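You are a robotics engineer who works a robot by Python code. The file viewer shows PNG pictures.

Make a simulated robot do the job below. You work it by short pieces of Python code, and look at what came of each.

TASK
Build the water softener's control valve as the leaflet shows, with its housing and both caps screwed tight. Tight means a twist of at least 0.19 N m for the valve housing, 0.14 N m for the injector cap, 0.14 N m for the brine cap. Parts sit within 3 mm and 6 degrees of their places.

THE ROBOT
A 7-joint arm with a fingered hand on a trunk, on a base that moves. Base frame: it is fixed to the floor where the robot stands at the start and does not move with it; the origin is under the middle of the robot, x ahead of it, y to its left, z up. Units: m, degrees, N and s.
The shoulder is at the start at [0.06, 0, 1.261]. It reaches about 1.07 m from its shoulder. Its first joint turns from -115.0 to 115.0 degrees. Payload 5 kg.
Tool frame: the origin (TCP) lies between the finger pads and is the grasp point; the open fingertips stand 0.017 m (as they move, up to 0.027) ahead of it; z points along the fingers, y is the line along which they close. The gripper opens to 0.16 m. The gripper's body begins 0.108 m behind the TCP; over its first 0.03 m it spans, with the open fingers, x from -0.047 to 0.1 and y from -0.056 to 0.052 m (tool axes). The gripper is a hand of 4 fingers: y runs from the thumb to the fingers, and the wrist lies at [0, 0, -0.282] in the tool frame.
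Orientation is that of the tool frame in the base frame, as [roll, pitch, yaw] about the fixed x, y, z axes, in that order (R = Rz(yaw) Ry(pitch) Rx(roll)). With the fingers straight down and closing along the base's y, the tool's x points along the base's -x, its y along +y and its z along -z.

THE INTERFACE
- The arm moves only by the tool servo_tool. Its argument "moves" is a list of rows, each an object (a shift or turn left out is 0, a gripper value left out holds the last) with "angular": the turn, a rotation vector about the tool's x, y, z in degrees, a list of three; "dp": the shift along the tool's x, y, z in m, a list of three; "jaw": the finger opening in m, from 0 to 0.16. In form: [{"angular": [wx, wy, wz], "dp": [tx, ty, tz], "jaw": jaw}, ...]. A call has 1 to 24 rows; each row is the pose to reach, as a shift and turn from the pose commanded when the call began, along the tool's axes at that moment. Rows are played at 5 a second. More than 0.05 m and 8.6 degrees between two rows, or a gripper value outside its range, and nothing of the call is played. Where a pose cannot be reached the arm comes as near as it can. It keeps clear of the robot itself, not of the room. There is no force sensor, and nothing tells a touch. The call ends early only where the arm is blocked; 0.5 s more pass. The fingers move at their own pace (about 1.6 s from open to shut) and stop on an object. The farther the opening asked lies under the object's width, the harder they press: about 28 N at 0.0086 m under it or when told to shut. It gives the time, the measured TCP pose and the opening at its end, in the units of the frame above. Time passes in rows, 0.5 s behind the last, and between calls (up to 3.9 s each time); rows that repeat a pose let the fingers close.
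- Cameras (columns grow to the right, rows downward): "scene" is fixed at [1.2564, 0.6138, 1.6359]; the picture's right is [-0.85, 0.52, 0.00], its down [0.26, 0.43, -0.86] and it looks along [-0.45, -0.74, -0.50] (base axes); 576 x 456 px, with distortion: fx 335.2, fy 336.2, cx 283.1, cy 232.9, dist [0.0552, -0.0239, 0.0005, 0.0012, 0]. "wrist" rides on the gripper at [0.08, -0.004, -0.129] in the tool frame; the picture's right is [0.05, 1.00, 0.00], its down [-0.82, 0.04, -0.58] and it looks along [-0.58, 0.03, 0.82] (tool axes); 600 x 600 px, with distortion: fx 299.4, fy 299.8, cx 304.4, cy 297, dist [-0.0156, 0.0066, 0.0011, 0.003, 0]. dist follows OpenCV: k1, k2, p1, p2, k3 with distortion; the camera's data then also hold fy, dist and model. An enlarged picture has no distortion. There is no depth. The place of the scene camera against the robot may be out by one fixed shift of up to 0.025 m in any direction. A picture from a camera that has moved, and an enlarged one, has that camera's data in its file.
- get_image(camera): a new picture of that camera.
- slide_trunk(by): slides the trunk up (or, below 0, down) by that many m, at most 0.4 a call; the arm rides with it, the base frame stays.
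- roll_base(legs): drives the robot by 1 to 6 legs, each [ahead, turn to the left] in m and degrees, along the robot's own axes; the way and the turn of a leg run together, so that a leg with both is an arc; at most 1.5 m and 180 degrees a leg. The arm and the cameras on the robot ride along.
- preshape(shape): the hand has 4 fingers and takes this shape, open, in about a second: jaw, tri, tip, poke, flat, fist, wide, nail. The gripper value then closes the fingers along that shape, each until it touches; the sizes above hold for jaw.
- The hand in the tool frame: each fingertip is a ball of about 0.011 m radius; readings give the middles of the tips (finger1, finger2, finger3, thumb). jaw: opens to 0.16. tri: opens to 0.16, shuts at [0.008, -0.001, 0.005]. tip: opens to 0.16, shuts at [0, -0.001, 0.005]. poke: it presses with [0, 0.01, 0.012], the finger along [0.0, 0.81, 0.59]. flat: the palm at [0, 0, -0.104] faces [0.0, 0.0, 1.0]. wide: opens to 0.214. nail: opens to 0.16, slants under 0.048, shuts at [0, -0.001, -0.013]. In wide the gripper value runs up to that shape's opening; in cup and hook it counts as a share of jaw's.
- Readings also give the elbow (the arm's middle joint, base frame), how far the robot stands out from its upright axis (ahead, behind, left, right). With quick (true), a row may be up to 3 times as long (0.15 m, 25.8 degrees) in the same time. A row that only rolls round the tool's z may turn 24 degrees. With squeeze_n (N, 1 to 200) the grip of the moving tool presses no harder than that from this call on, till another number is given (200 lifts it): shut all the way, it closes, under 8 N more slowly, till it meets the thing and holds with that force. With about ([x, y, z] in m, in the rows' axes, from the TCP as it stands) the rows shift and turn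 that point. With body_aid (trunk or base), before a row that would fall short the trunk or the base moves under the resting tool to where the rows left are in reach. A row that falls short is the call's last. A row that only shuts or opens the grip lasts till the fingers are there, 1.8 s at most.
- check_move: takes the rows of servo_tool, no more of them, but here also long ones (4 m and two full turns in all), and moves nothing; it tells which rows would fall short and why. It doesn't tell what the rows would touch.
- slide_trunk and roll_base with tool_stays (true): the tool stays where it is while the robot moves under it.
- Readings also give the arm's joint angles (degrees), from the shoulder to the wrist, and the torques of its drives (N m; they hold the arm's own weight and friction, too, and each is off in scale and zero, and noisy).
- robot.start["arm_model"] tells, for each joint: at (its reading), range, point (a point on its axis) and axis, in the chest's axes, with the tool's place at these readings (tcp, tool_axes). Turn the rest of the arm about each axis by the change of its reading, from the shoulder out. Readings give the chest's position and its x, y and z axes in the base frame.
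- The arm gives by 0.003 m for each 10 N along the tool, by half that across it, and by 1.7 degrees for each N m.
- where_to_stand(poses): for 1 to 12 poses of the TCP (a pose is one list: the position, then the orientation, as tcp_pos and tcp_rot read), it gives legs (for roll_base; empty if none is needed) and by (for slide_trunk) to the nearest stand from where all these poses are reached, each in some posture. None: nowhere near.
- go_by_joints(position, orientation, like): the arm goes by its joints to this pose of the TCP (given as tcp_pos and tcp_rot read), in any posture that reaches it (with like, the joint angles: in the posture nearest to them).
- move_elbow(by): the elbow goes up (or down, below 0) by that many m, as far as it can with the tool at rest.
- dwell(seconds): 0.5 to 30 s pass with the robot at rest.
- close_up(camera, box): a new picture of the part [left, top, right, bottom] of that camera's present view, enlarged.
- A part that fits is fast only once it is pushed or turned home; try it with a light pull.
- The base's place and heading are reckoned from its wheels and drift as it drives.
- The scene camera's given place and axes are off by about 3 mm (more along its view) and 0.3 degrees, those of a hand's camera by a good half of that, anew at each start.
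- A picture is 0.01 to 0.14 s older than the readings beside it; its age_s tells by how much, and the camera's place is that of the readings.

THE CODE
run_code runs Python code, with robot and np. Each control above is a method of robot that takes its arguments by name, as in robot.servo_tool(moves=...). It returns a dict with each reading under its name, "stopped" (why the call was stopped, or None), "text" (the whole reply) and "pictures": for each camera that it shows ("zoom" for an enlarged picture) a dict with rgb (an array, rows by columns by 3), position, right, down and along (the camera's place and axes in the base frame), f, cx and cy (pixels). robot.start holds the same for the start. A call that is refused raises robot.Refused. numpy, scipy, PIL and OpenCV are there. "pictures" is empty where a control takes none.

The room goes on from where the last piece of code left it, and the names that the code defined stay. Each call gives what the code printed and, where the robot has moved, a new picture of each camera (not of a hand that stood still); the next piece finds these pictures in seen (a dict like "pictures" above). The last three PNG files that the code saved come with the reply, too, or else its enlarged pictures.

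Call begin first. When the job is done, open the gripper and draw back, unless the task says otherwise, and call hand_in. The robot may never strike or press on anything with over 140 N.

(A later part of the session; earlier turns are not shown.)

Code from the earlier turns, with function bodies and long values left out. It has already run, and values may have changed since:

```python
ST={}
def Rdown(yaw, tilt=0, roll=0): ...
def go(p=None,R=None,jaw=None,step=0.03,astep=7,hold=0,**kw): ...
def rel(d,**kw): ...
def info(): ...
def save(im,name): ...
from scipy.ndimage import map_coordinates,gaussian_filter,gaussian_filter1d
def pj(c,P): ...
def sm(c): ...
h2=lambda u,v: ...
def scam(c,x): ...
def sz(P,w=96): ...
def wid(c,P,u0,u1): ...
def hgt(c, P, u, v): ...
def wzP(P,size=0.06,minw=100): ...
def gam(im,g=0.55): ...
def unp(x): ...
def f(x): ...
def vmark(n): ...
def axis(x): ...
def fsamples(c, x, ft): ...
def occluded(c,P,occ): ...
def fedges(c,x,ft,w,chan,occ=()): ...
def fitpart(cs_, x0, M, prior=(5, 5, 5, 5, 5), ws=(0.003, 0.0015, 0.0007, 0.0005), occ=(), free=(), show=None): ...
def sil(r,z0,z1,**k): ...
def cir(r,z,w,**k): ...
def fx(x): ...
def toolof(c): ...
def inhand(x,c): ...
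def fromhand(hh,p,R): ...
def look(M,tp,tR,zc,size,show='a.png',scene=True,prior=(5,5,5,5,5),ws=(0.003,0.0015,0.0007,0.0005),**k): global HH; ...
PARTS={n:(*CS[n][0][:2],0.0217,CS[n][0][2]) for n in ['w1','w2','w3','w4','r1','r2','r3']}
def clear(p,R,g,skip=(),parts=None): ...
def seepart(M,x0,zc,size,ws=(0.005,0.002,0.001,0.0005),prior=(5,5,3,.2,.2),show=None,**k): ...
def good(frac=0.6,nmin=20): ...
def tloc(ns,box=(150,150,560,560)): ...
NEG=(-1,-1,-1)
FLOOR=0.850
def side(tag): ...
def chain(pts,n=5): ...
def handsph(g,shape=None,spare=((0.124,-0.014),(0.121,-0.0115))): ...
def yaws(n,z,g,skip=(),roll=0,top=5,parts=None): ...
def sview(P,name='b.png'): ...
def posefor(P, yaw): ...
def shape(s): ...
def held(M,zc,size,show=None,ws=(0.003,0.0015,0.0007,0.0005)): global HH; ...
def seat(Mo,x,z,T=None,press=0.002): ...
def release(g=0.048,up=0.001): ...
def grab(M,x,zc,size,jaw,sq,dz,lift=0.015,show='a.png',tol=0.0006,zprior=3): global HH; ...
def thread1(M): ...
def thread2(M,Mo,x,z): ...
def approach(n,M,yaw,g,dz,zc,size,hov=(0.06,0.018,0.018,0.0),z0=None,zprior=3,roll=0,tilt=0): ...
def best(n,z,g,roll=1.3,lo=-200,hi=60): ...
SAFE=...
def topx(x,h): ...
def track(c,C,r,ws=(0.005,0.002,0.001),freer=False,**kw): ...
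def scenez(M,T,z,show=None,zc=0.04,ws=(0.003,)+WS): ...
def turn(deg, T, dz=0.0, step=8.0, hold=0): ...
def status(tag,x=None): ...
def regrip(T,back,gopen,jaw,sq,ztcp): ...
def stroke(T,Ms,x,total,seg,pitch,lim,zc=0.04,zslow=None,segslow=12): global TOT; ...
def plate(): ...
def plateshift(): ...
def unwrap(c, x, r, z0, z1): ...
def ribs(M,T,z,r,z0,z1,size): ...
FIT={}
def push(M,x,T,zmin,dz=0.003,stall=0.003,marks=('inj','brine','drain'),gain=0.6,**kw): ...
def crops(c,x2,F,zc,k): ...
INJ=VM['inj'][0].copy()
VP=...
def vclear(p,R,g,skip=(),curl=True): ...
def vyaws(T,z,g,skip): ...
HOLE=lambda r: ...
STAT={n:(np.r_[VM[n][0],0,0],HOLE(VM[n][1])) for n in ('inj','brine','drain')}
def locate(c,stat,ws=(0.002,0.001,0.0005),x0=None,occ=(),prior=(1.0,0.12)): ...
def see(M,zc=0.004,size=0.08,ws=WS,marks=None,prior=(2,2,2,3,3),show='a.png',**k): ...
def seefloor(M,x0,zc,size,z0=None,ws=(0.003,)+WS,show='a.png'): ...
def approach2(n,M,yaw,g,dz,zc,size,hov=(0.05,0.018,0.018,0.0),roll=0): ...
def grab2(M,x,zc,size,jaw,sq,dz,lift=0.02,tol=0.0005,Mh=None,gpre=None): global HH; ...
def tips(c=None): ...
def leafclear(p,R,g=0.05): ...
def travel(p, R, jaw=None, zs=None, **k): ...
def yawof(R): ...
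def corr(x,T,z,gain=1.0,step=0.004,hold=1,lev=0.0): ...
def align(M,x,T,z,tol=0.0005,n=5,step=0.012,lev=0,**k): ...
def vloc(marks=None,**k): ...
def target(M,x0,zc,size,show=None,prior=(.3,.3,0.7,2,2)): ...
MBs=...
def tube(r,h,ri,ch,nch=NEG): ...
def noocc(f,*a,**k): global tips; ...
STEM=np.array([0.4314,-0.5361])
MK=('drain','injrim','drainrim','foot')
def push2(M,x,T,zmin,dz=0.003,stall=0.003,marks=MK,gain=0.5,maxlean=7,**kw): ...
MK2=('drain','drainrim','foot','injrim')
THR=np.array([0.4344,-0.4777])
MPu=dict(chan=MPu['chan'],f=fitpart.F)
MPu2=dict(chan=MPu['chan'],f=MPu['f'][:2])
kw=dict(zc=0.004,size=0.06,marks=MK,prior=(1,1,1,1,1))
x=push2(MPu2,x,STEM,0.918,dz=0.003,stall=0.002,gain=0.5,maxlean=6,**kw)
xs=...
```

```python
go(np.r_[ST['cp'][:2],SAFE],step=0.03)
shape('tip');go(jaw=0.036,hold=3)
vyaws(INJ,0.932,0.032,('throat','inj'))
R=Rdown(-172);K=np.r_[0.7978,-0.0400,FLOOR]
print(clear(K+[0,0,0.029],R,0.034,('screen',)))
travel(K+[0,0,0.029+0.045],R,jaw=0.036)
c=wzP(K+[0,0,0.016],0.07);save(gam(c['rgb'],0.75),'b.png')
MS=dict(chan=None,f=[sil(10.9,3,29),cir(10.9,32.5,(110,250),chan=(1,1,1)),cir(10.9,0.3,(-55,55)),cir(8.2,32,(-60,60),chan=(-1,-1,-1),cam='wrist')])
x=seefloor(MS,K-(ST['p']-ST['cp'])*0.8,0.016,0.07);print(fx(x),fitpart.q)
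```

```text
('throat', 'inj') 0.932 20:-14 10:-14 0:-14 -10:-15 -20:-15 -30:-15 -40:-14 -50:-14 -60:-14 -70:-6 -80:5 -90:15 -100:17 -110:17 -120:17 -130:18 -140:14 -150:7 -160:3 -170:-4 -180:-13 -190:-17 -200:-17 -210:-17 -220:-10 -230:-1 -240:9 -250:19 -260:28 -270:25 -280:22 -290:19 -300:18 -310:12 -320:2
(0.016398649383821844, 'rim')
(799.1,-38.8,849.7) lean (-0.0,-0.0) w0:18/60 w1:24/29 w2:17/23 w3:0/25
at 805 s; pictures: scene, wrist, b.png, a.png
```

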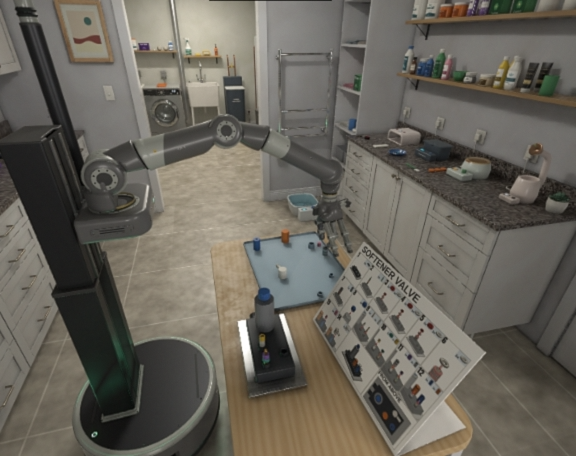

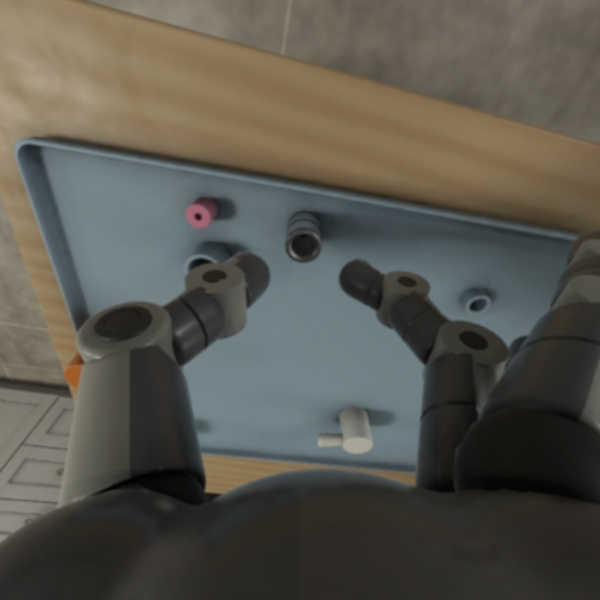

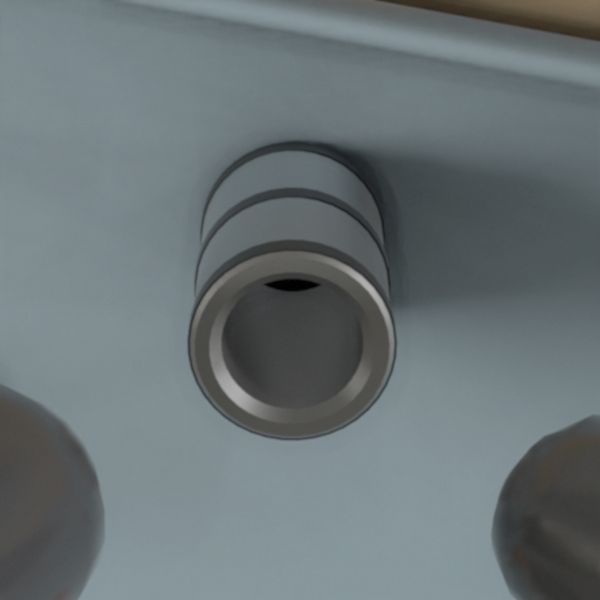

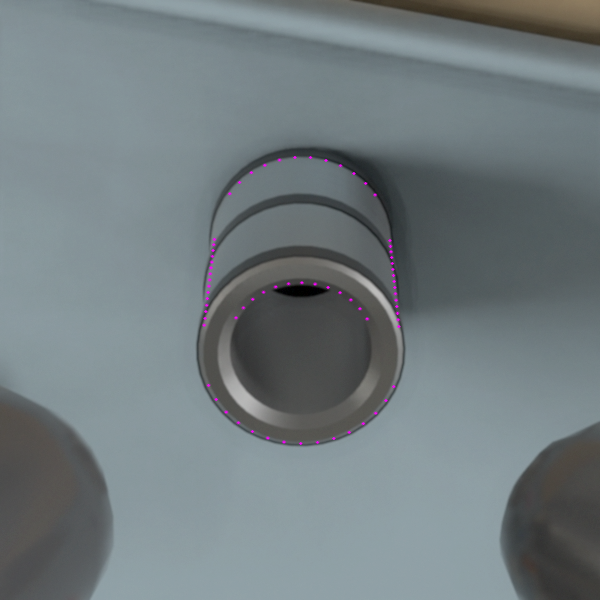

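```python
v=c['position']-x[:3];v[2]=0;v/=np.linalg.norm(v)
zs=np.arange(-0.003,0.04,0.0001);u=pj(c,x[:3]+v*0.0112+np.outer(zs,[0,0,1]))
print(c['rgb'].shape,[round(zs[np.argmin(abs(u[:,1]-r_))]*1e3,1) for r_ in (141,150,187,197,239,251)])
zz=[zs[np.argmin(abs(u[:,1]-r_))]*1e3 for r_ in (141,150,187,197,239,251)]
W=(1,1,1)
MS=dict(chan=None,f=[cir(11.2,zz[0],(-60,60),chan=NEG),cir(11.2,zz[1],(-50,50),chan=W),cir(11.2,zz[2],(-60,60),chan=NEG),cir(11.2,zz[3],(-50,50),chan=W),cir(11.2,zz[4],(-60,60),chan=NEG),cir(11.2,zz[5],(-50,50),chan=W),cir(11.2,zz[5],(105,255),chan=NEG,cam='wrist'),cir(7.6,zz[5]-1,(120,240),chan=NEG,cam='wrist')])
x1=fitpart([c],x,MS,prior=(5,5,0.02,.05,.05),ws=(0.001,0.0007,0.0005),show='a.png',free=[((0,1,2,3,4,5,6),'r'),(1,'z'),(2,'z'),(3,'z'),(4,'z'),((5,6),'z'),(7,'r'),(7,'z')])
print(fx(x1),fitpart.q,[(round(f['r']*1e3,2),round(f['z']*1e3,2)) for f in fitpart.F])
```

```text
(600, 600, 3) [np.float64(-2.3), np.float64(0.9), np.float64(13.4), np.float64(16.6), np.float64(29.1), np.float64(32.4)]
(799.0,-38.7,849.7) lean (-0.0,-0.0) w0:15/23 w1:21/21 w2:25/25 w3:21/21 w4:25/25 w5:21/21 w6:31/31 w7:25/25 [(np.float64(11.32), np.float64(-2.3)), (np.float64(11.32), np.float64(1.38)), (np.float64(11.32), np.float64(13.63)), (np.float64(11.32), np.float64(16.94)), (np.float64(11.32), np.float64(29.21)), (np.float64(11.32), np.float64(32.42)), (np.float64(11.32), np.float64(32.42)), (np.float64(7.72), np.float64(31.53))]
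at 805 s; pictures: a.png
```

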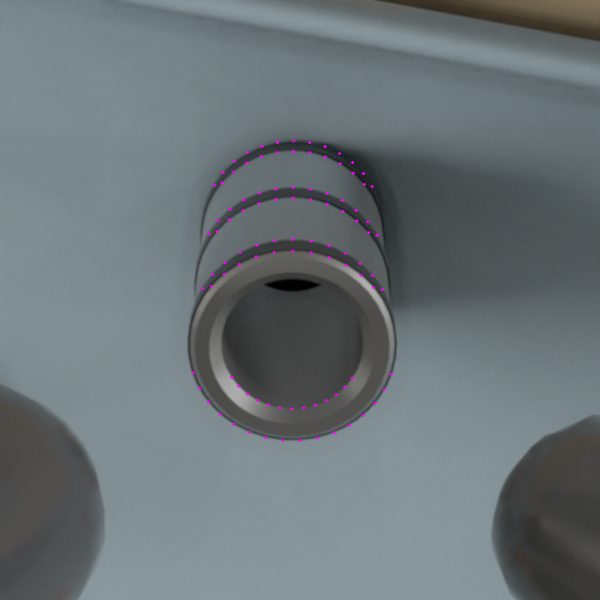

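```python
F=[dict(f) for f in fitpart.F]
for f in F: f['z']+=0.0028
MS=dict(chan=None,f=F);x0=x1.copy();x0[:3]+=v*0.0011
x1=fitpart([c],x0,MS,prior=(5,5,0.02,.05,.05),ws=(0.001,0.0007,0.0005),free=[((0,1,2,3,4,5,6),'r'),(1,'z'),(2,'z'),(3,'z'),(4,'z'),((5,6),'z'),(7,'r'),(7,'z')])
print(fx(x1),fitpart.q,[(float(round(f['r']*1e3,2)),float(round(f['z']*1e3,2))) for f in fitpart.F],ST['p']-ST['cp'])
MS=dict(chan=None,f=fitpart.F)
K=np.r_[x1[:2]+(ST['p']-ST['cp'])[:2]*0.8,FLOOR];print(K)
go(K+[0,0,0.030+0.018],step=0.009)
x=seefloor(MS,K-(ST['p']-ST['cp'])*0.8,0.016,0.07,ws=(0.0012,0.0007,0.0005));print(fx(x),fitpart.q,'off',((x[:3]-ST['cp'])*1e3).round(1));info()
```

```text
(800.1,-38.5,849.7) lean (-0.0,-0.0) w0:15/23 w1:21/21 w2:25/25 w3:21/21 w4:25/25 w5:21/21 w6:31/31 w7:25/25 [(11.16, 0.5), (11.16, 4.15), (11.16, 16.22), (11.16, 19.48), (11.16, 31.59), (11.16, 34.75), (11.16, 34.75), (7.61, 33.88)] [-0.00036567 -0.0011386   0.001     ]
[ 0.79984597 -0.03944728  0.85      ]
(800.4,-40.5,848.9) lean (-0.0,-0.0) w0:10/25 w1:8/18 w2:10/15 w3:9/12 w4:9/14 w5:10/11 w6:21/31 w7:8/13 off [  0.6  -1.1 -49.1]
t 805.7 p [ 0.79666364 -0.03885692  0.9       ] err mm [-3.2  0.6  2. ] rot err [-0.09 -0.11  0.1 ] gap 0.0363 q [-4.9, 72.9, -19.3, 48.9, 1.4, 71.4, 50.3]
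at 806 s; pictures: scene, wrist, a.png
```

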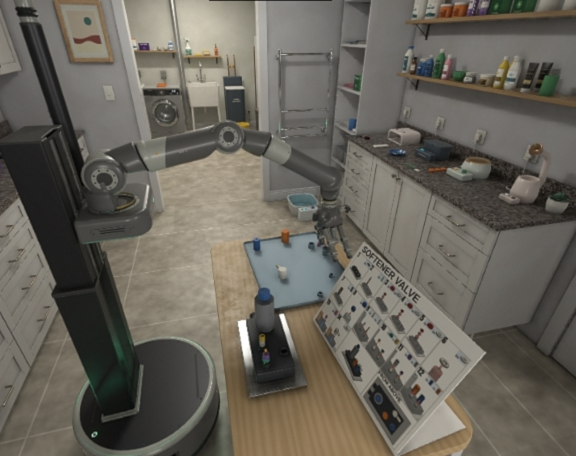

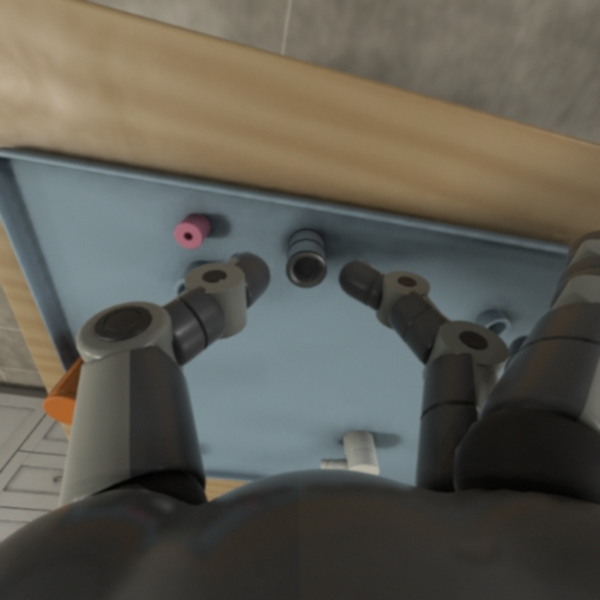

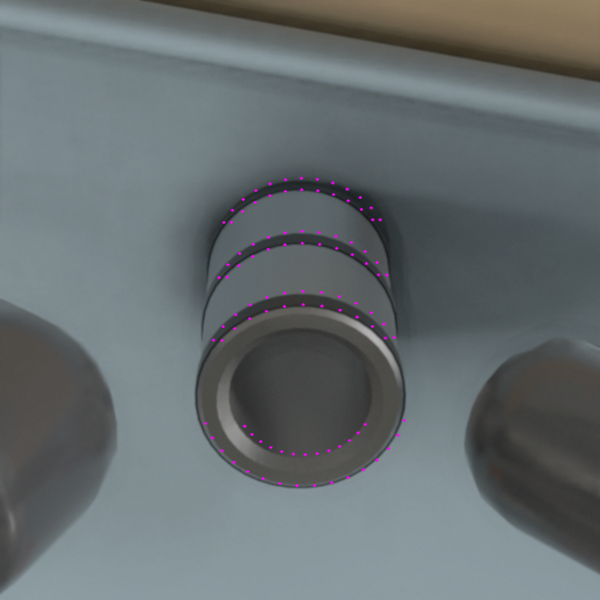

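```python
def coarse(c,x,M,rng=0.004,st=0.0004,occ=()):
    im=sm(c);data=[]
    for ft in M['f']:
        if ft.get('cam',c['cam'])!=c['cam']: continue
        P,q,N=fsamples(c,x,ft);ok=~occluded(c,P,occ);ch=ft.get('chan',M.get('chan'))
        if ok.sum()==0 or ch is None: continue
        data.append((P[ok],N[ok],im@(np.array(ch,float)/np.linalg.norm(ch))))
    bs=(-1e9,None)
    for dx in np.arange(-rng,rng+1e-9,st):
        for dy in np.arange(-rng,rng+1e-9,st):
            s=0
            for P,N,I in data:
                q=pj(c,P+[dx,dy,0]);a=q-2.5*N;b=q+2.5*N
                s+=np.clip(map_coordinates(I,[a[:,1],a[:,0]],order=1,mode='nearest')-map_coordinates(I,[b[:,1],b[:,0]],order=1,mode='nearest'),-25,25).sum()
            if s>bs[0]: bs=(s,(dx,dy))
    y=np.array(x,float);y[:2]+=bs[1];return y
def seefloor2(M,x0,zc,size,show='a.png',zp=0.02):
    x0=np.r_[x0[:2],FLOOR-0.8*(ST['p'][2]-ST['cp'][2]-0.0006),0,0]
    c=wzP(x0[:3]+[0,0,zc],size);occ=tips();x0=coarse(c,x0,M,occ=occ);seepart.c=c
    return fitpart([c],x0,M,occ=occ,prior=(5,5,zp,.05,.05),ws=(0.0008,0.0005,0.0005),show=show)
x=seefloor2(MS,x,0.016,0.07,show='b.png');print(fx(x),fitpart.q,'off',((x[:3]-ST['cp'])*1e3).round(1))
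x_=seefloor2(MS,x,0.016,0.07,show=None,zp=3);print(fx(x_),fitpart.q)
T=K+(x[:3]-K)*[0.5,0.5,0]+[0,0,0.031];print(clear(T,R,0.036,('screen',)))
go(T,step=0.006)
x=seefloor2(MS,K-(ST['p']-ST['cp'])*0.8,0.016,0.07);print(fx(x),fitpart.q,'off',((x[:3]-ST['cp'])*1e3).round(1));status('down')
```

```text
(800.1,-40.1,848.9) lean (-0.1,-0.0) w0:14/23 w1:14/21 w2:23/25 w3:21/21 w4:25/25 w5:21/21 w6:19/31 w7:19/25 off [  0.2  -0.7 -49.1]
(800.5,-40.0,849.8) lean (-0.0,-0.0) w0:14/22 w1:21/21 w2:25/25 w3:21/21 w4:25/25 w5:21/21 w6:31/31 w7:25/25
(0.015482528354274721, 'rim')
(799.0,-40.9,848.7) lean (-0.1,-0.0) w0:12/22 w1:7/21 w2:22/25 w3:17/21 w4:24/25 w5:21/21 w6:14/31 w7:2/25 off [ -1.   -1.1 -32.3]
down  tq -32.61 -10.57 j7 -0.24 q7 50.7 err [-0.7  0.3  2.3] yaw err 0.1 gap 0.0363 tipx 0.0003 0.0
at 807 s; pictures: scene, wrist, b.png, a.png
```

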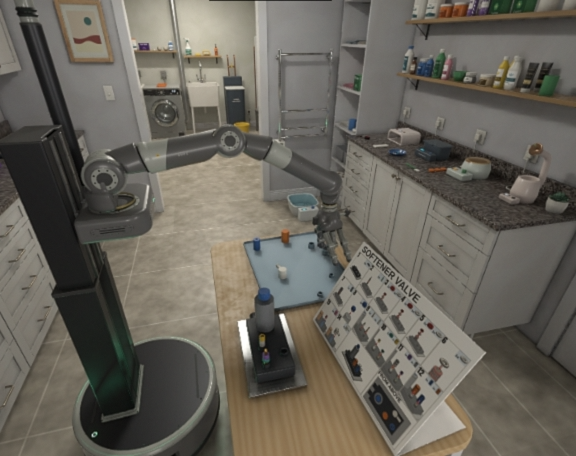

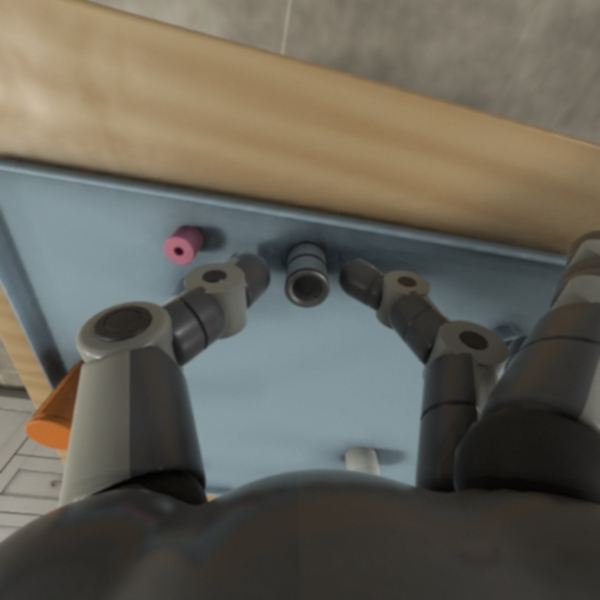

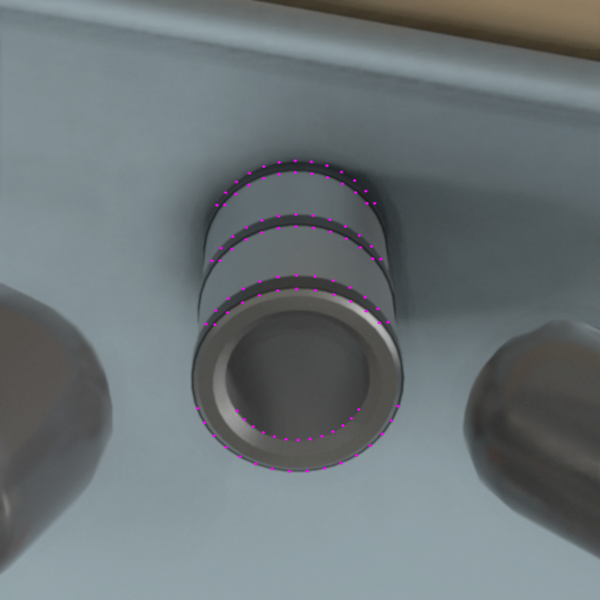

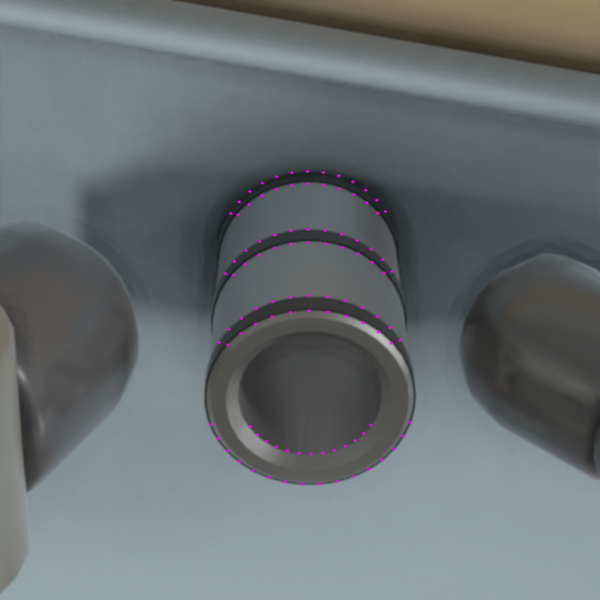

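```python
def centre(M,x,zc,size,dz,tol=0.0006,n=5,yoff=-0.0008):
    for i in range(n+1):
        x=seefloor2(M,x,zc,size,show=None,zp=3)
        T=x[:3]+[0,0,dz]-ST['cR'].apply([0,yoff,0]);off=T-ST['cp'];print('centre',fx(x),fitpart.q,'off',(off*1e3).round(1))
        if np.linalg.norm(off[:2])<tol or i==n: return x
        go(ST['cp']+off*[0.8,0.8,0.8 if i==0 else 0])
x=centre(MS,x,0.016,0.07,0.030)
r=go(jaw=0.012,hold=2,squeeze_n=7);print(r['finger_gap'],r['fingertips'])
x=seepart(MS,x,0.016,0.07,prior=(3,3,3,3,3),ws=(0.0012,0.0007,0.0005));print('closed',fx(x),fitpart.q);HH=inhand(x,seepart.c)
rel((0,0,0.02),step=0.005,hold=1)
x=held(MS,0.016,0.07,show='a.png',ws=(0.0012,0.0007,0.0005))
```

```text
centre (799.5,-40.8,849.7) lean (-0.0,-0.0) w0:8/23 w1:21/21 w2:25/25 w3:21/21 w4:21/25 w5:21/21 w6:31/31 w7:25/25 off [-0.3 -1.8 -1.3]
centre (798.6,-40.8,849.9) lean (-0.0,-0.0) w0:7/21 w1:21/21 w2:25/25 w3:21/21 w4:21/25 w5:21/21 w6:31/31 w7:25/25 off [-1.  -0.4 -0.1]
centre (798.1,-40.2,849.9) lean (-0.0,-0.0) w0:6/20 w1:21/21 w2:25/25 w3:21/21 w4:23/25 w5:21/21 w6:31/31 w7:25/25 off [-0.8  0.6 -0.1]
centre (798.0,-38.9,850.1) lean (-0.0,-0.0) w0:6/20 w1:21/21 w2:25/25 w3:21/21 w4:22/25 w5:21/21 w6:31/31 w7:25/25 off [-0.2  1.4  0.1]
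centre (798.9,-39.1,849.3) lean (-0.0,-0.0) w0:7/19 w1:21/21 w2:25/25 w3:21/21 w4:25/25 w5:21/21 w6:31/31 w7:25/25 off [ 0.8  0.1 -0.7]
centre (799.6,-39.3,849.2) lean (-0.0,-0.0) w0:8/20 w1:21/21 w2:25/25 w3:21/21 w4:24/25 w5:21/21 w6:31/31 w7:25/25 off [ 0.9 -0.1 -0.7]
0.0202 [[0.0297, 0.0969, 0.0033], [0.0002, 0.0193, 0.0049], [-0.0305, 0.1, 0.0025], [-0.0007, -0.0222, 0.0037]]
closed (800.0,-39.0,849.5) lean (0.3,-0.8) w0:6/20 w1:21/21 w2:25/25 w3:21/21 w4:24/24 w5:21/21 w6:31/31 w7:23/23
held (799.9,-39.0,869.4) lean (0.3,-0.8) w0:13/25 w1:21/21 w2:25/25 w3:21/21 w4:23/23 w5:21/21 w6:31/31 w7:12/12 hand [ 1.2 -0.8 30.6] gap 0.0202 spare [0.0301, 0.0948, 0.0039]
at 812 s; pictures: scene, wrist, a.png
```

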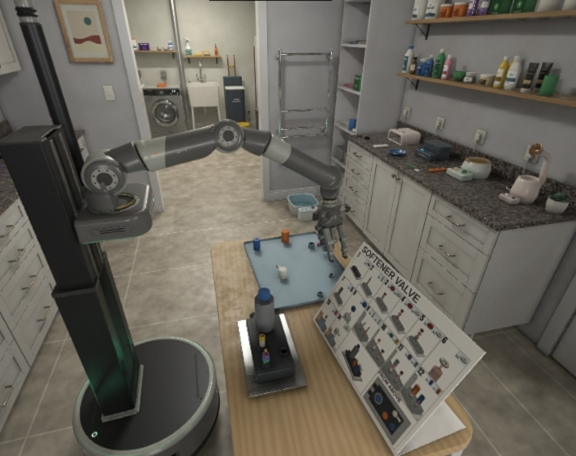

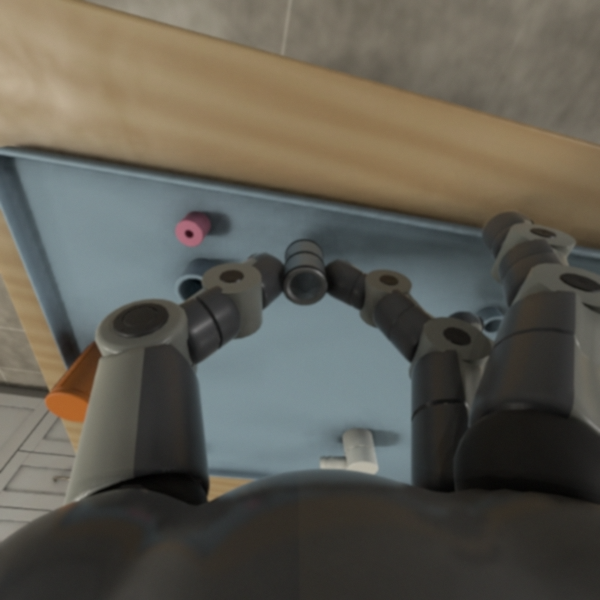

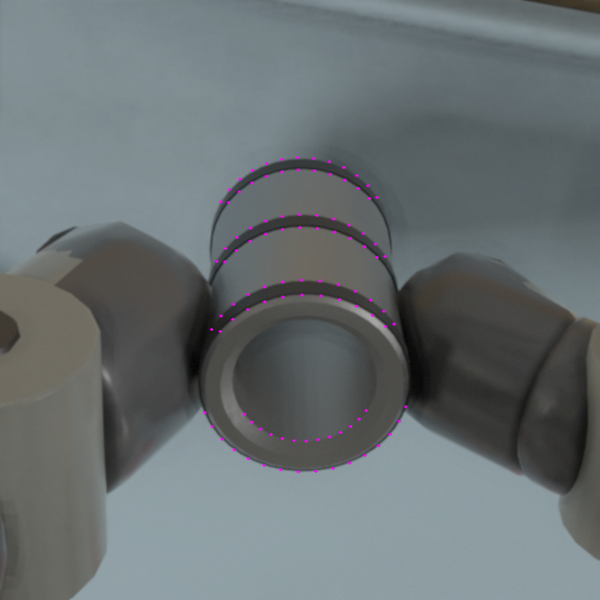

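```python
PARTS.pop('screen')
P,R=posefor(np.r_[THR,0.950],-128)
for z in (P[2],0.934): print(vclear(np.r_[P[:2],z],R,0.034,('throat','inj')))
travel(P,R,zs=1.10)
MSv=dict(chan=None,f=MS['f'][1:])
x=see(MSv,zc=0.012,size=0.08,marks=MK2,ws=(0.0012,0.0007,0.0005),prior=(1.5,1.5,1.5,2,2))
```

```text
(0.035863605873388126, 'house')
(0.019375587351128164, 'knob')
part (433.6,-478.4,949.1) lean (0.1,-0.3) w0:21/21 w1:25/25 w2:21/21 w3:25/25 w4:21/21 w5:0/30 w6:14/25 s0:10/21 s1:22/22 s2:12/17 s3:20/24 s4:16/21 | hand [ 1.1 -0.7 31.4]
    arm [-0.8 -0.6 -0.1] read [-0.5 -0.7  1.8] {'drain': [72, 72], 'drainrim': [22, 33], 'injrim': [10, 20]} tq [-26.84, -9.27] gap 0.02
at 818 s; pictures: scene, wrist, a.png
```

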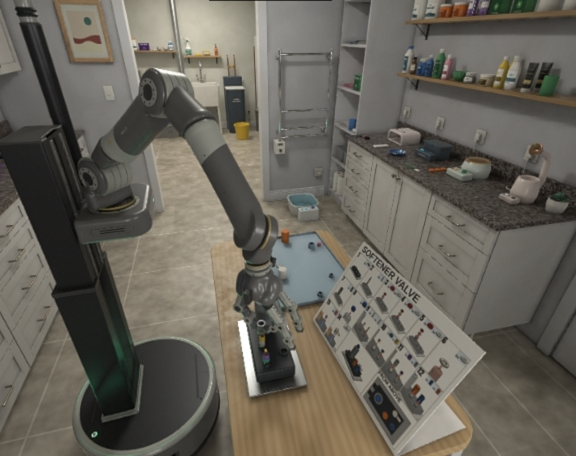

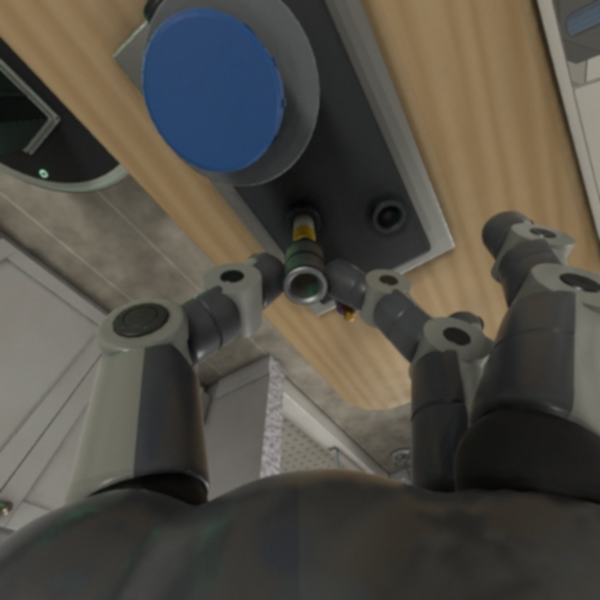

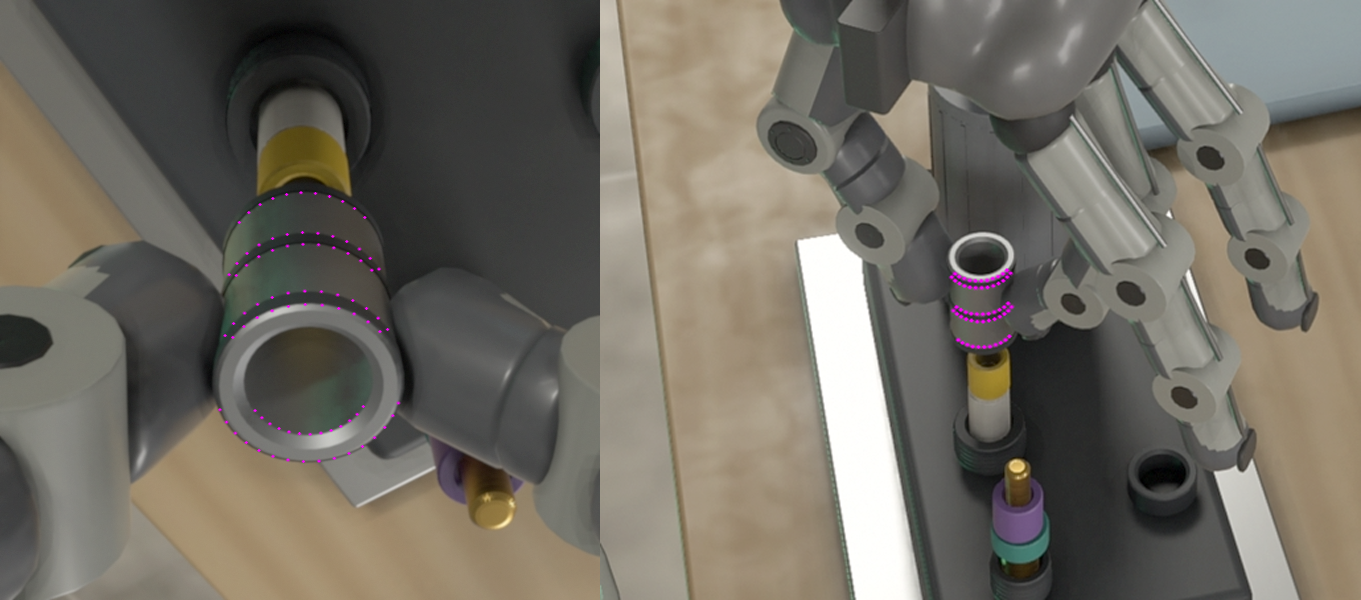

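```python
MSv=dict(chan=None,f=MS['f'][1:6]+[MS['f'][7],cir(10.8,35.0,(95,265),chan=W,cam='scene')])
kw=dict(zc=0.012,size=0.08,marks=MK2,prior=(1,1,1,1.5,1.5),ws=(0.001,0.0007,0.0005))
x=align(MSv,x,THR,0.940,tol=0.0006,n=6,step=0.006,**kw)
assert np.linalg.norm(x[:2]-THR)<0.001
x=push2(MSv,x,THR,0.930,dz=0.003,stall=0.0025,gain=0.5,maxlean=5,**kw)
```

```text
part (434.5,-478.4,940.1) lean (0.1,-0.2) w0:21/21 w1:24/25 w2:21/21 w3:25/25 w4:21/21 w5:0/25 s0:20/21 s1:21/22 s2:17/17 s3:24/25 s4:14/21 s6:35/35 | hand [ 1.  -0.7 31.6]
    arm [-0.4 -1.   0.2] read [ 0.9 -1.3  1.6] {'drain': [72, 72], 'drainrim': [21, 33], 'injrim': [9, 13]} tq [-27.32, -9.13] gap 0.02
part (434.8,-478.2,940.1) lean (0.1,-0.1) w0:21/21 w1:24/25 w2:21/21 w3:24/24 w4:21/21 w5:10/25 s0:19/21 s1:22/22 s2:17/17 s3:24/25 s4:16/21 s6:35/35 | hand [ 1.1 -0.6 31.3]
    arm [-0.1 -1.4  0.1] read [ 0.7 -0.4 -0.3] {'drain': [72, 72], 'drainrim': [21, 33], 'injrim': [8, 10]} tq [-26.83, -9.02] gap 0.02
part (434.6,-477.6,939.8) lean (0.1,-0.2) w0:21/21 w1:25/25 w2:21/21 w3:25/25 w4:21/21 w5:3/25 s0:20/21 s1:21/22 s2:17/17 s3:22/24 s4:14/21 s6:31/35 | hand [ 1.1 -0.6 31.4]
    arm [ 0.  -1.2  0. ] read [-0.2 -0.5  0.5] {'drain': [72, 72], 'drainrim': [25, 33], 'injrim': [9, 9]} tq [-27.23, -9.13] gap 0.02
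part (434.2,-477.6,937.3) lean (0.1,-0.2) w0:21/21 w1:25/25 w2:21/21 w3:24/24 w4:21/21 w5:22/25 s0:21/21 s1:20/22 s2:17/18 s3:23/25 s4:15/21 s6:35/35 | hand [ 1.2 -0.6 31.1]
    arm [-0.4 -1.2  0.2] read [-0.4 -1.5 -0.2] {'drain': [72, 72], 'drainrim': [20, 33], 'injrim': [8, 11]} tq [-27.39, -9.39] gap 0.02
part (434.2,-478.0,934.0) lean (0.1,-0.3) w0:21/21 w1:23/25 w2:21/21 w3:23/23 w4:21/21 w5:0/25 s0:19/21 s1:21/22 s2:17/17 s3:21/24 s4:14/21 s6:31/35 | hand [ 0.9 -0.6 31.8]
    arm [-0.3 -1.3  0.5] read [ 0.2 -1.   1.6] {'drain': [72, 72], 'drainrim': [22, 33], 'injrim': [9, 15]} tq [-27.04, -8.86] gap 0.02
part (434.7,-477.3,930.9) lean (0.1,-0.3) w0:21/21 w1:23/25 w2:21/21 w3:22/24 w4:21/21 w5:0/25 s0:21/21 s1:22/22 s2:17/17 s3:24/25 s4:14/21 s6:35/35 | hand [ 0.9 -0.6 31.8]
    arm [ 0.1 -0.8  0.5] read [-0.2 -1.   1.9] {'drain': [72, 72], 'drainrim': [21, 33], 'injrim': [5, 11]} tq [-26.84, -8.91] gap 0.02
part (434.4,-476.2,927.8) lean (0.1,-0.3) w0:21/21 w1:24/25 w2:21/21 w3:24/24 w4:21/21 w5:0/25 s0:21/21 s1:22/22 s2:17/17 s3:24/25 s4:14/21 s6:35/35 | hand [ 0.9 -0.6 31.8]
    arm [-0.   0.5  0.4] read [0.5 0.2 0.8] {'drain': [72, 72], 'drainrim': [23, 33], 'injrim': [5, 9]} tq [-26.85, -9.0] gap 0.02
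asked z 927.8
at 823 s; pictures: scene, wrist, a.png
```

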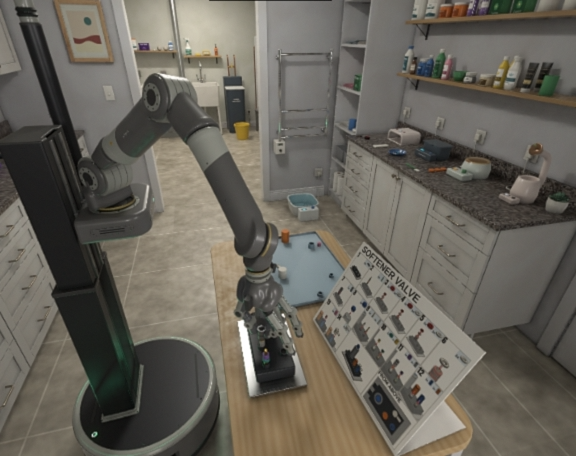

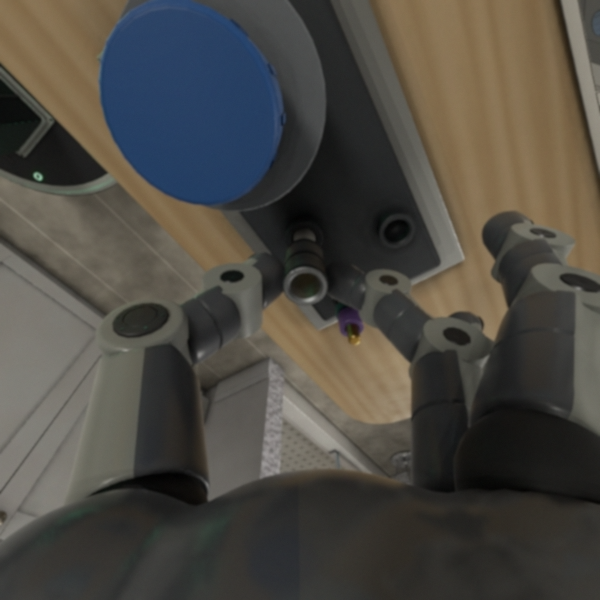

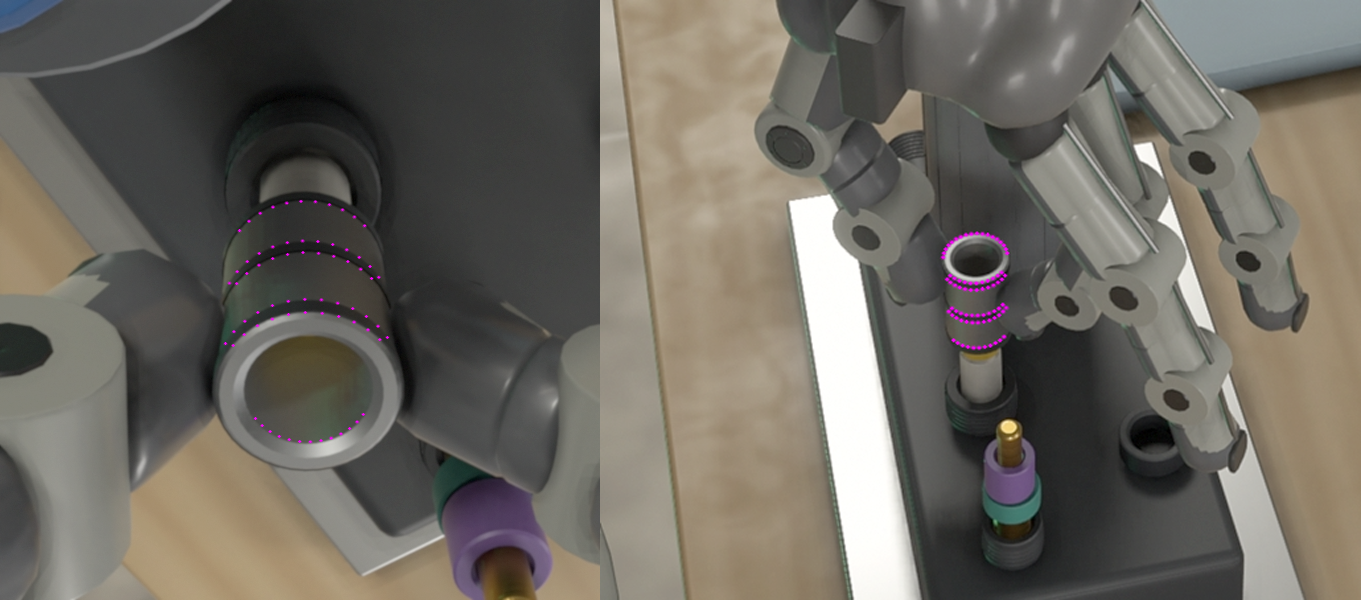

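```python
kw['marks']=('drain','drainrim','foot')
x=push2(MSv,x,THR,0.912,dz=0.004,stall=0.0025,gain=0.6,maxlean=5,**kw)
if x[2]<0.913: x=push2(MSv,x,THR,0.9005,dz=0.003,stall=0.002,gain=0.5,maxlean=5,**kw)
```

```text
part (434.4,-477.8,924.4) lean (0.1,-0.2) w0:21/21 w1:24/25 w2:21/21 w3:23/24 w4:21/21 w5:11/25 s0:21/21 s1:22/22 s2:16/17 s3:24/25 s4:15/21 s6:35/35 | hand [ 1.1 -0.7 31.4]
    arm [-0.1 -0.3  0.6] read [-1.4 -0.1 -0.1] {'drain': [72, 72], 'drainrim': [22, 33]} tq [-27.5, -9.09] gap 0.02
part (433.5,-477.0,921.0) lean (0.2,-0.2) w0:21/21 w1:24/25 w2:21/21 w3:24/24 w4:21/21 w5:21/25 s0:20/21 s1:22/22 s2:17/17 s3:25/25 s4:15/21 s6:35/35 | hand [ 1.2 -0.6 31.1]
    arm [-1.   0.3  0.9] read [-0.4 -0.9  1. ] {'drain': [72, 72], 'drainrim': [23, 33]} tq [-27.57, -9.08] gap 0.02
part (434.6,-477.6,916.0) lean (0.2,-0.3) w0:21/21 w1:23/25 w2:21/21 w3:24/24 w4:21/21 w5:0/25 s0:20/21 s1:21/22 s2:17/17 s3:25/25 s4:15/21 s6:35/35 | hand [ 0.9 -0.7 31.8]
    arm [-0.3  0.3  0.5] read [-0.  -0.3  2.1] {'drain': [72, 72], 'drainrim': [20, 33]} tq [-27.57, -8.71] gap 0.0193
part (434.2,-477.2,912.4) lean (1.5,-1.1) w0:21/21 w1:23/25 w2:21/21 w3:24/24 w4:21/21 w5:11/25 s0:21/21 s1:21/22 s2:17/17 s3:22/22 s4:16/21 s6:35/35 | hand [ 1.1 -1.1 31.6]
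    arm [-0.3  0.4  0.8] read [-0.1 -0.6  1.8] {'drain': [72, 72], 'drainrim': [21, 33]} tq [-27.69, -9.03] gap 0.019
asked z 911.8
part (434.4,-477.5,909.5) lean (1.5,-1.1) w0:21/21 w1:23/25 w2:21/21 w3:23/23 w4:21/21 w5:23/25 s0:21/21 s1:21/22 s2:17/17 s3:22/22 s4:17/21 s6:31/35 | hand [ 1.1 -1.1 31.6]
    arm [-0.2  0.3  0.8] read [0.2 0.3 0.8] {'drain': [72, 72], 'drainrim': [26, 33]} tq [-27.52, -9.04] gap 0.019
part (434.5,-477.7,906.4) lean (1.5,-1.1) w0:21/21 w1:23/25 w2:21/21 w3:24/24 w4:21/21 w5:25/25 s0:21/21 s1:20/22 s2:17/17 s3:22/22 s4:19/21 s6:32/35 | hand [ 1.2 -1.1 31.4]
    arm [-0.2  0.2  0.5] read [-0.9  0.1  0.2] {'drain': [72, 72], 'drainrim': [23, 33]} tq [-27.79, -8.96] gap 0.019
part (433.7,-477.7,903.2) lean (1.3,-1.3) w0:21/21 w1:23/25 w2:21/21 w3:23/23 w4:21/21 w5:10/25 s0:21/21 s1:19/21 s2:17/17 s3:21/21 s4:21/21 s6:35/35 | hand [ 1.1 -1.1 31.8]
    arm [-1.   0.2  0.8] read [-0.9 -0.   0.9] {'drain': [72, 72], 'drainrim': [25, 33]} tq [-27.16, -8.37] gap 0.019
part (433.7,-477.7,902.9) lean (0.3,-0.5) w0:21/21 w1:22/25 w2:21/21 w3:23/23 w4:21/21 w5:5/25 s0:21/21 s1:21/21 s2:16/16 s3:25/25 s4:16/21 s6:33/35 | hand [ 1.2 -0.7 31. ]
    arm [-1.6  0.4  2.7] read [-1.6  0.7  3.3] {'drain': [72, 72], 'drainrim': [25, 33]} tq [-24.72, -8.13] gap 0.019
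asked z 900.4
at 827 s; pictures: scene, wrist, a.png
```

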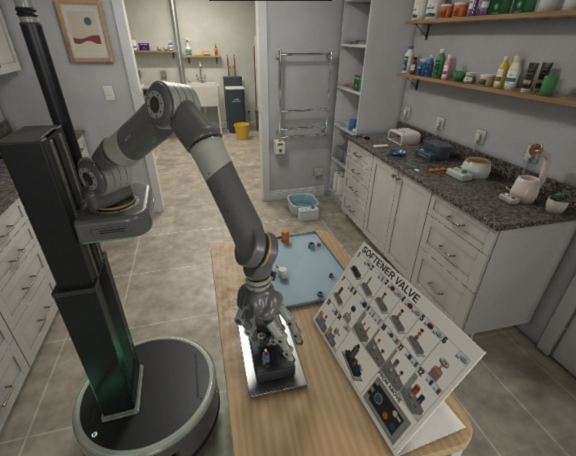

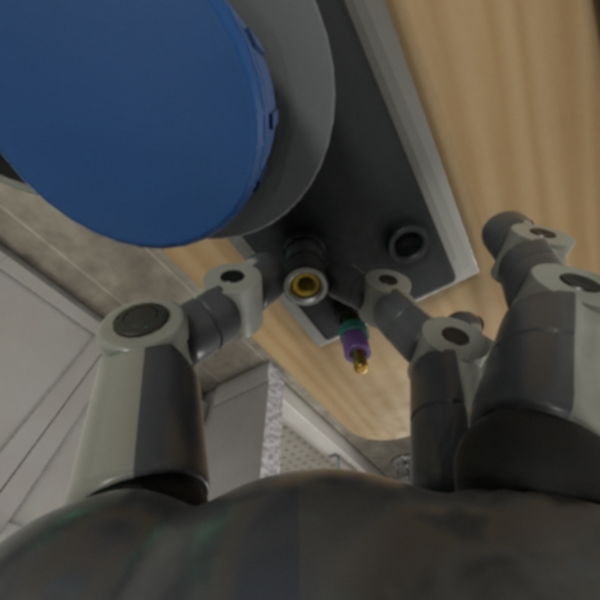

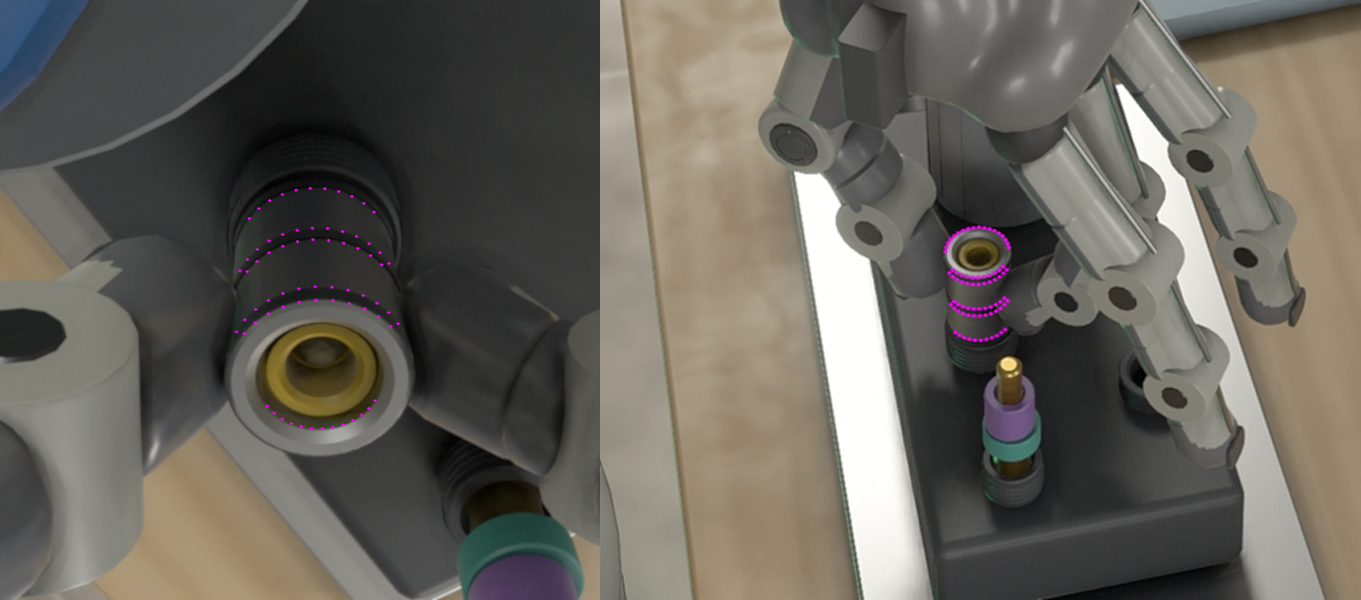

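```python
rel((0.0003,0,0.0018));go(jaw=0.034,hold=2);rel((0,0,0.04),step=0.008)
STAT.pop('injrim',None);MK=MK2=('drain','drainrim','foot')
vloc(MK)
xsc=target(MSv,np.r_[INJ[:2],0.903,0,0],0.015,0.08,show='a.png',prior=(1,1,1,1.5,1.5))
VP['throat']=(INJ[0],INJ[1],0.0115,0.939)
print(FIT['orange'])
```

```text
target (434.3,-477.7,902.8) lean (0.1,-0.4) w0:21/21 w1:16/25 w2:21/21 w3:21/25 w4:21/21 w5:0/25 s0:21/21 s1:25/25 s2:21/21 s3:25/25 s4:16/21 s6:32/35
(array([0.6669994 , 0.1039899 , 0.85      , 0.00053495, 0.00062241]), {'chan': (1, -0.6, -0.4), 'f': [{'k': 'c', 'r': np.float64(0.017042571276890323), 'z': np.float64(0.051867579386460555), 'w': 'far'}, {'k': 'c', 'r': np.float64(0.017042571276890323), 'z': np.float64(0.00017925660799812985), 'w': (-55, 55)}, {'k': 'sil', 'r': np.float64(0.017266206764915946), 'z0': 0.002, 'z1': 0.05}]})
at 831 s; pictures: scene, wrist, a.png
```

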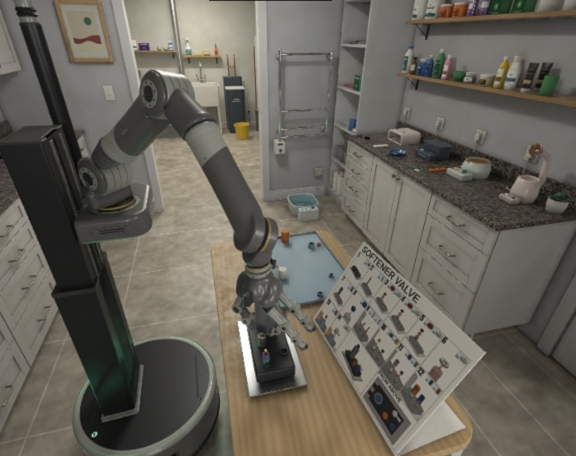

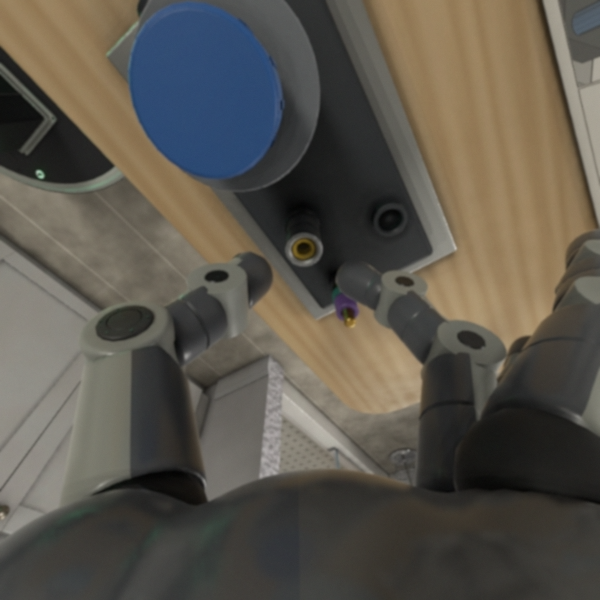

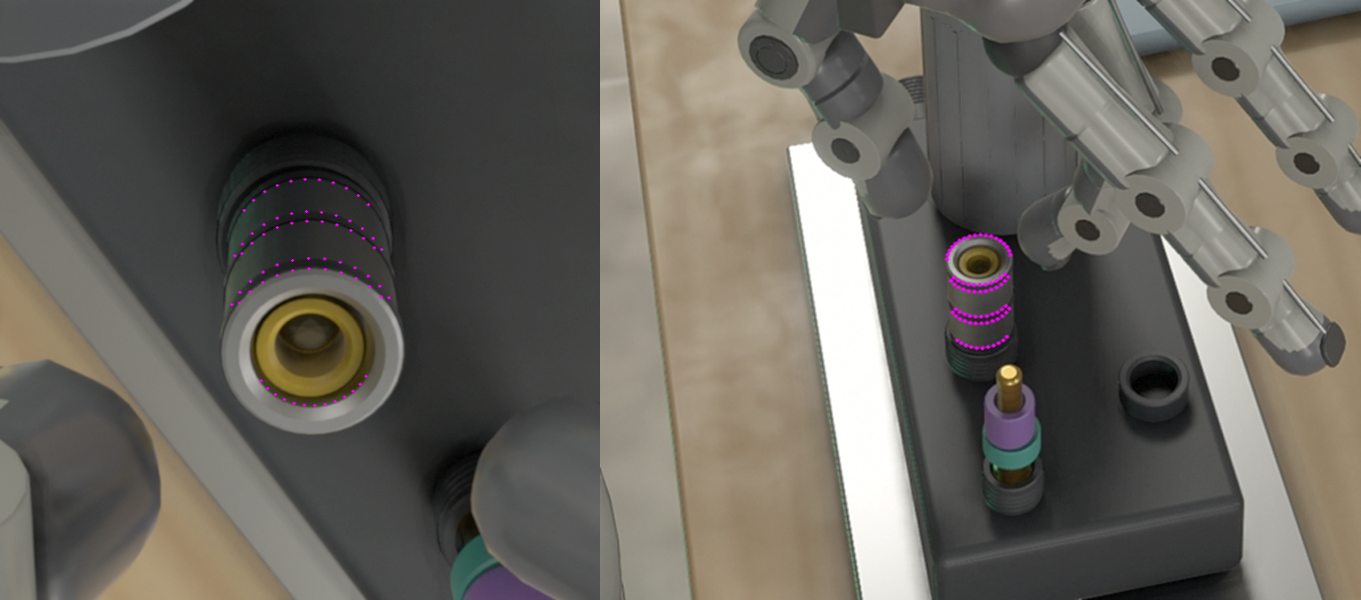

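```python
def vy(T,z,g,skip,ys):
    print(z,g,' '.join(f"{y}:{c[0]*1e3:.0f}{c[1][0]}" for y in ys for c in [vclear(np.r_[T[:2],z],Rdown(y),g,skip)]))
for z in (0.951,0.941):
    for g in (0.032,0.046): vy(INJ,z,g,('throat','inj'),range(-70,-181,-10))
vy(INJ,0.941,0.046,('throat','inj'),range(-220,-321,-10))
yaws('orange',FLOOR+0.047,0.05)
MO=FIT['orange'][1]
```

```text
0.951 0.032 -70:-3h -80:8h -90:19h -100:31h -110:35k -120:32t -130:28t -140:20s -150:13s -160:7h -170:-2h -180:-10h
0.951 0.046 -70:-3h -80:8h -90:19h -100:31h -110:34d -120:33t -130:27t -140:20s -150:13s -160:6h -170:-4h -180:-14h
0.941 0.032 -70:-6h -80:6h -90:18h -100:26k -110:26k -120:26k -130:25s -140:16s -150:9s -160:5s -170:-4h -180:-13h
0.941 0.046 -70:-6h -80:6h -90:18h -100:26k -110:25d -120:24d -130:24d -140:16s -150:9s -160:3s -170:-6h -180:-17h
0.941 0.046 -220:-13h -230:-2h -240:10h -250:20h -260:29h -270:29d -280:25d -290:23d -300:22d -310:14h -320:2h
orange -88:32.8(rim) 68:21.4(bcap) -178:16.8(rim) 2:15.4(rim) -224:15.3(rim)
at 831 s; pictures: none, as the robot has not moved
```

```python
R=Rdown(-88);K=np.r_[np.array(PARTS['orange'][:2])+[-0.0005,-0.001],FLOOR]
travel(K+[0,0,0.047+0.05],R,jaw=0.05)
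x=seepart(MO,np.r_[K-(ST['p']-ST['cp'])*0.8,0,0],0.03,0.10,prior=(5,5,0.5,.1,.1),show='b.png');print(fx(x),fitpart.q)
go(K+(x[:3]-K)*[0.6,0.6,0]+[0,0,0.047+0.022],step=0.01)
x=seefloor(MO,K-(ST['p']-ST['cp'])*0.8,0.03,0.10,ws=(0.004,0.002,0.001,0.0005));print(fx(x),fitpart.q)
x_=seepart(MO,x,0.03,0.10,ws=(0.0015,0.001,0.0007,0.0005),prior=(5,5,0.02,.05,.05),show='a.png',free=[((0,1),'r'),(0,'z'),(2,'r')])
print(fx(x_),fitpart.q,fitpart.y[5:]);info()
```

```text
(666.7,104.3,851.9) lean (-0.0,-0.0) w0:31/31 w1:23/23 w2:33/60
(667.3,102.8,851.0) lean (-0.0,-0.0) w0:31/31 w1:23/23 w2:7/60
(667.2,103.0,851.0) lean (0.0,-0.0) w0:31/31 w1:23/23 w2:56/60 [-0.1785411   0.65725077  0.21684552]
t 838.0 p [0.66685919 0.10435413 0.9184    ] err mm [ 0.2  0.6 -0.6] rot err [-0.11  0.2  -0.1 ] gap 0.05 q [-11.7, 51.6, -2.8, 87.4, -9.3, 47.9, -7.0]
at 838 s; pictures: scene, wrist, b.png, a.png
```

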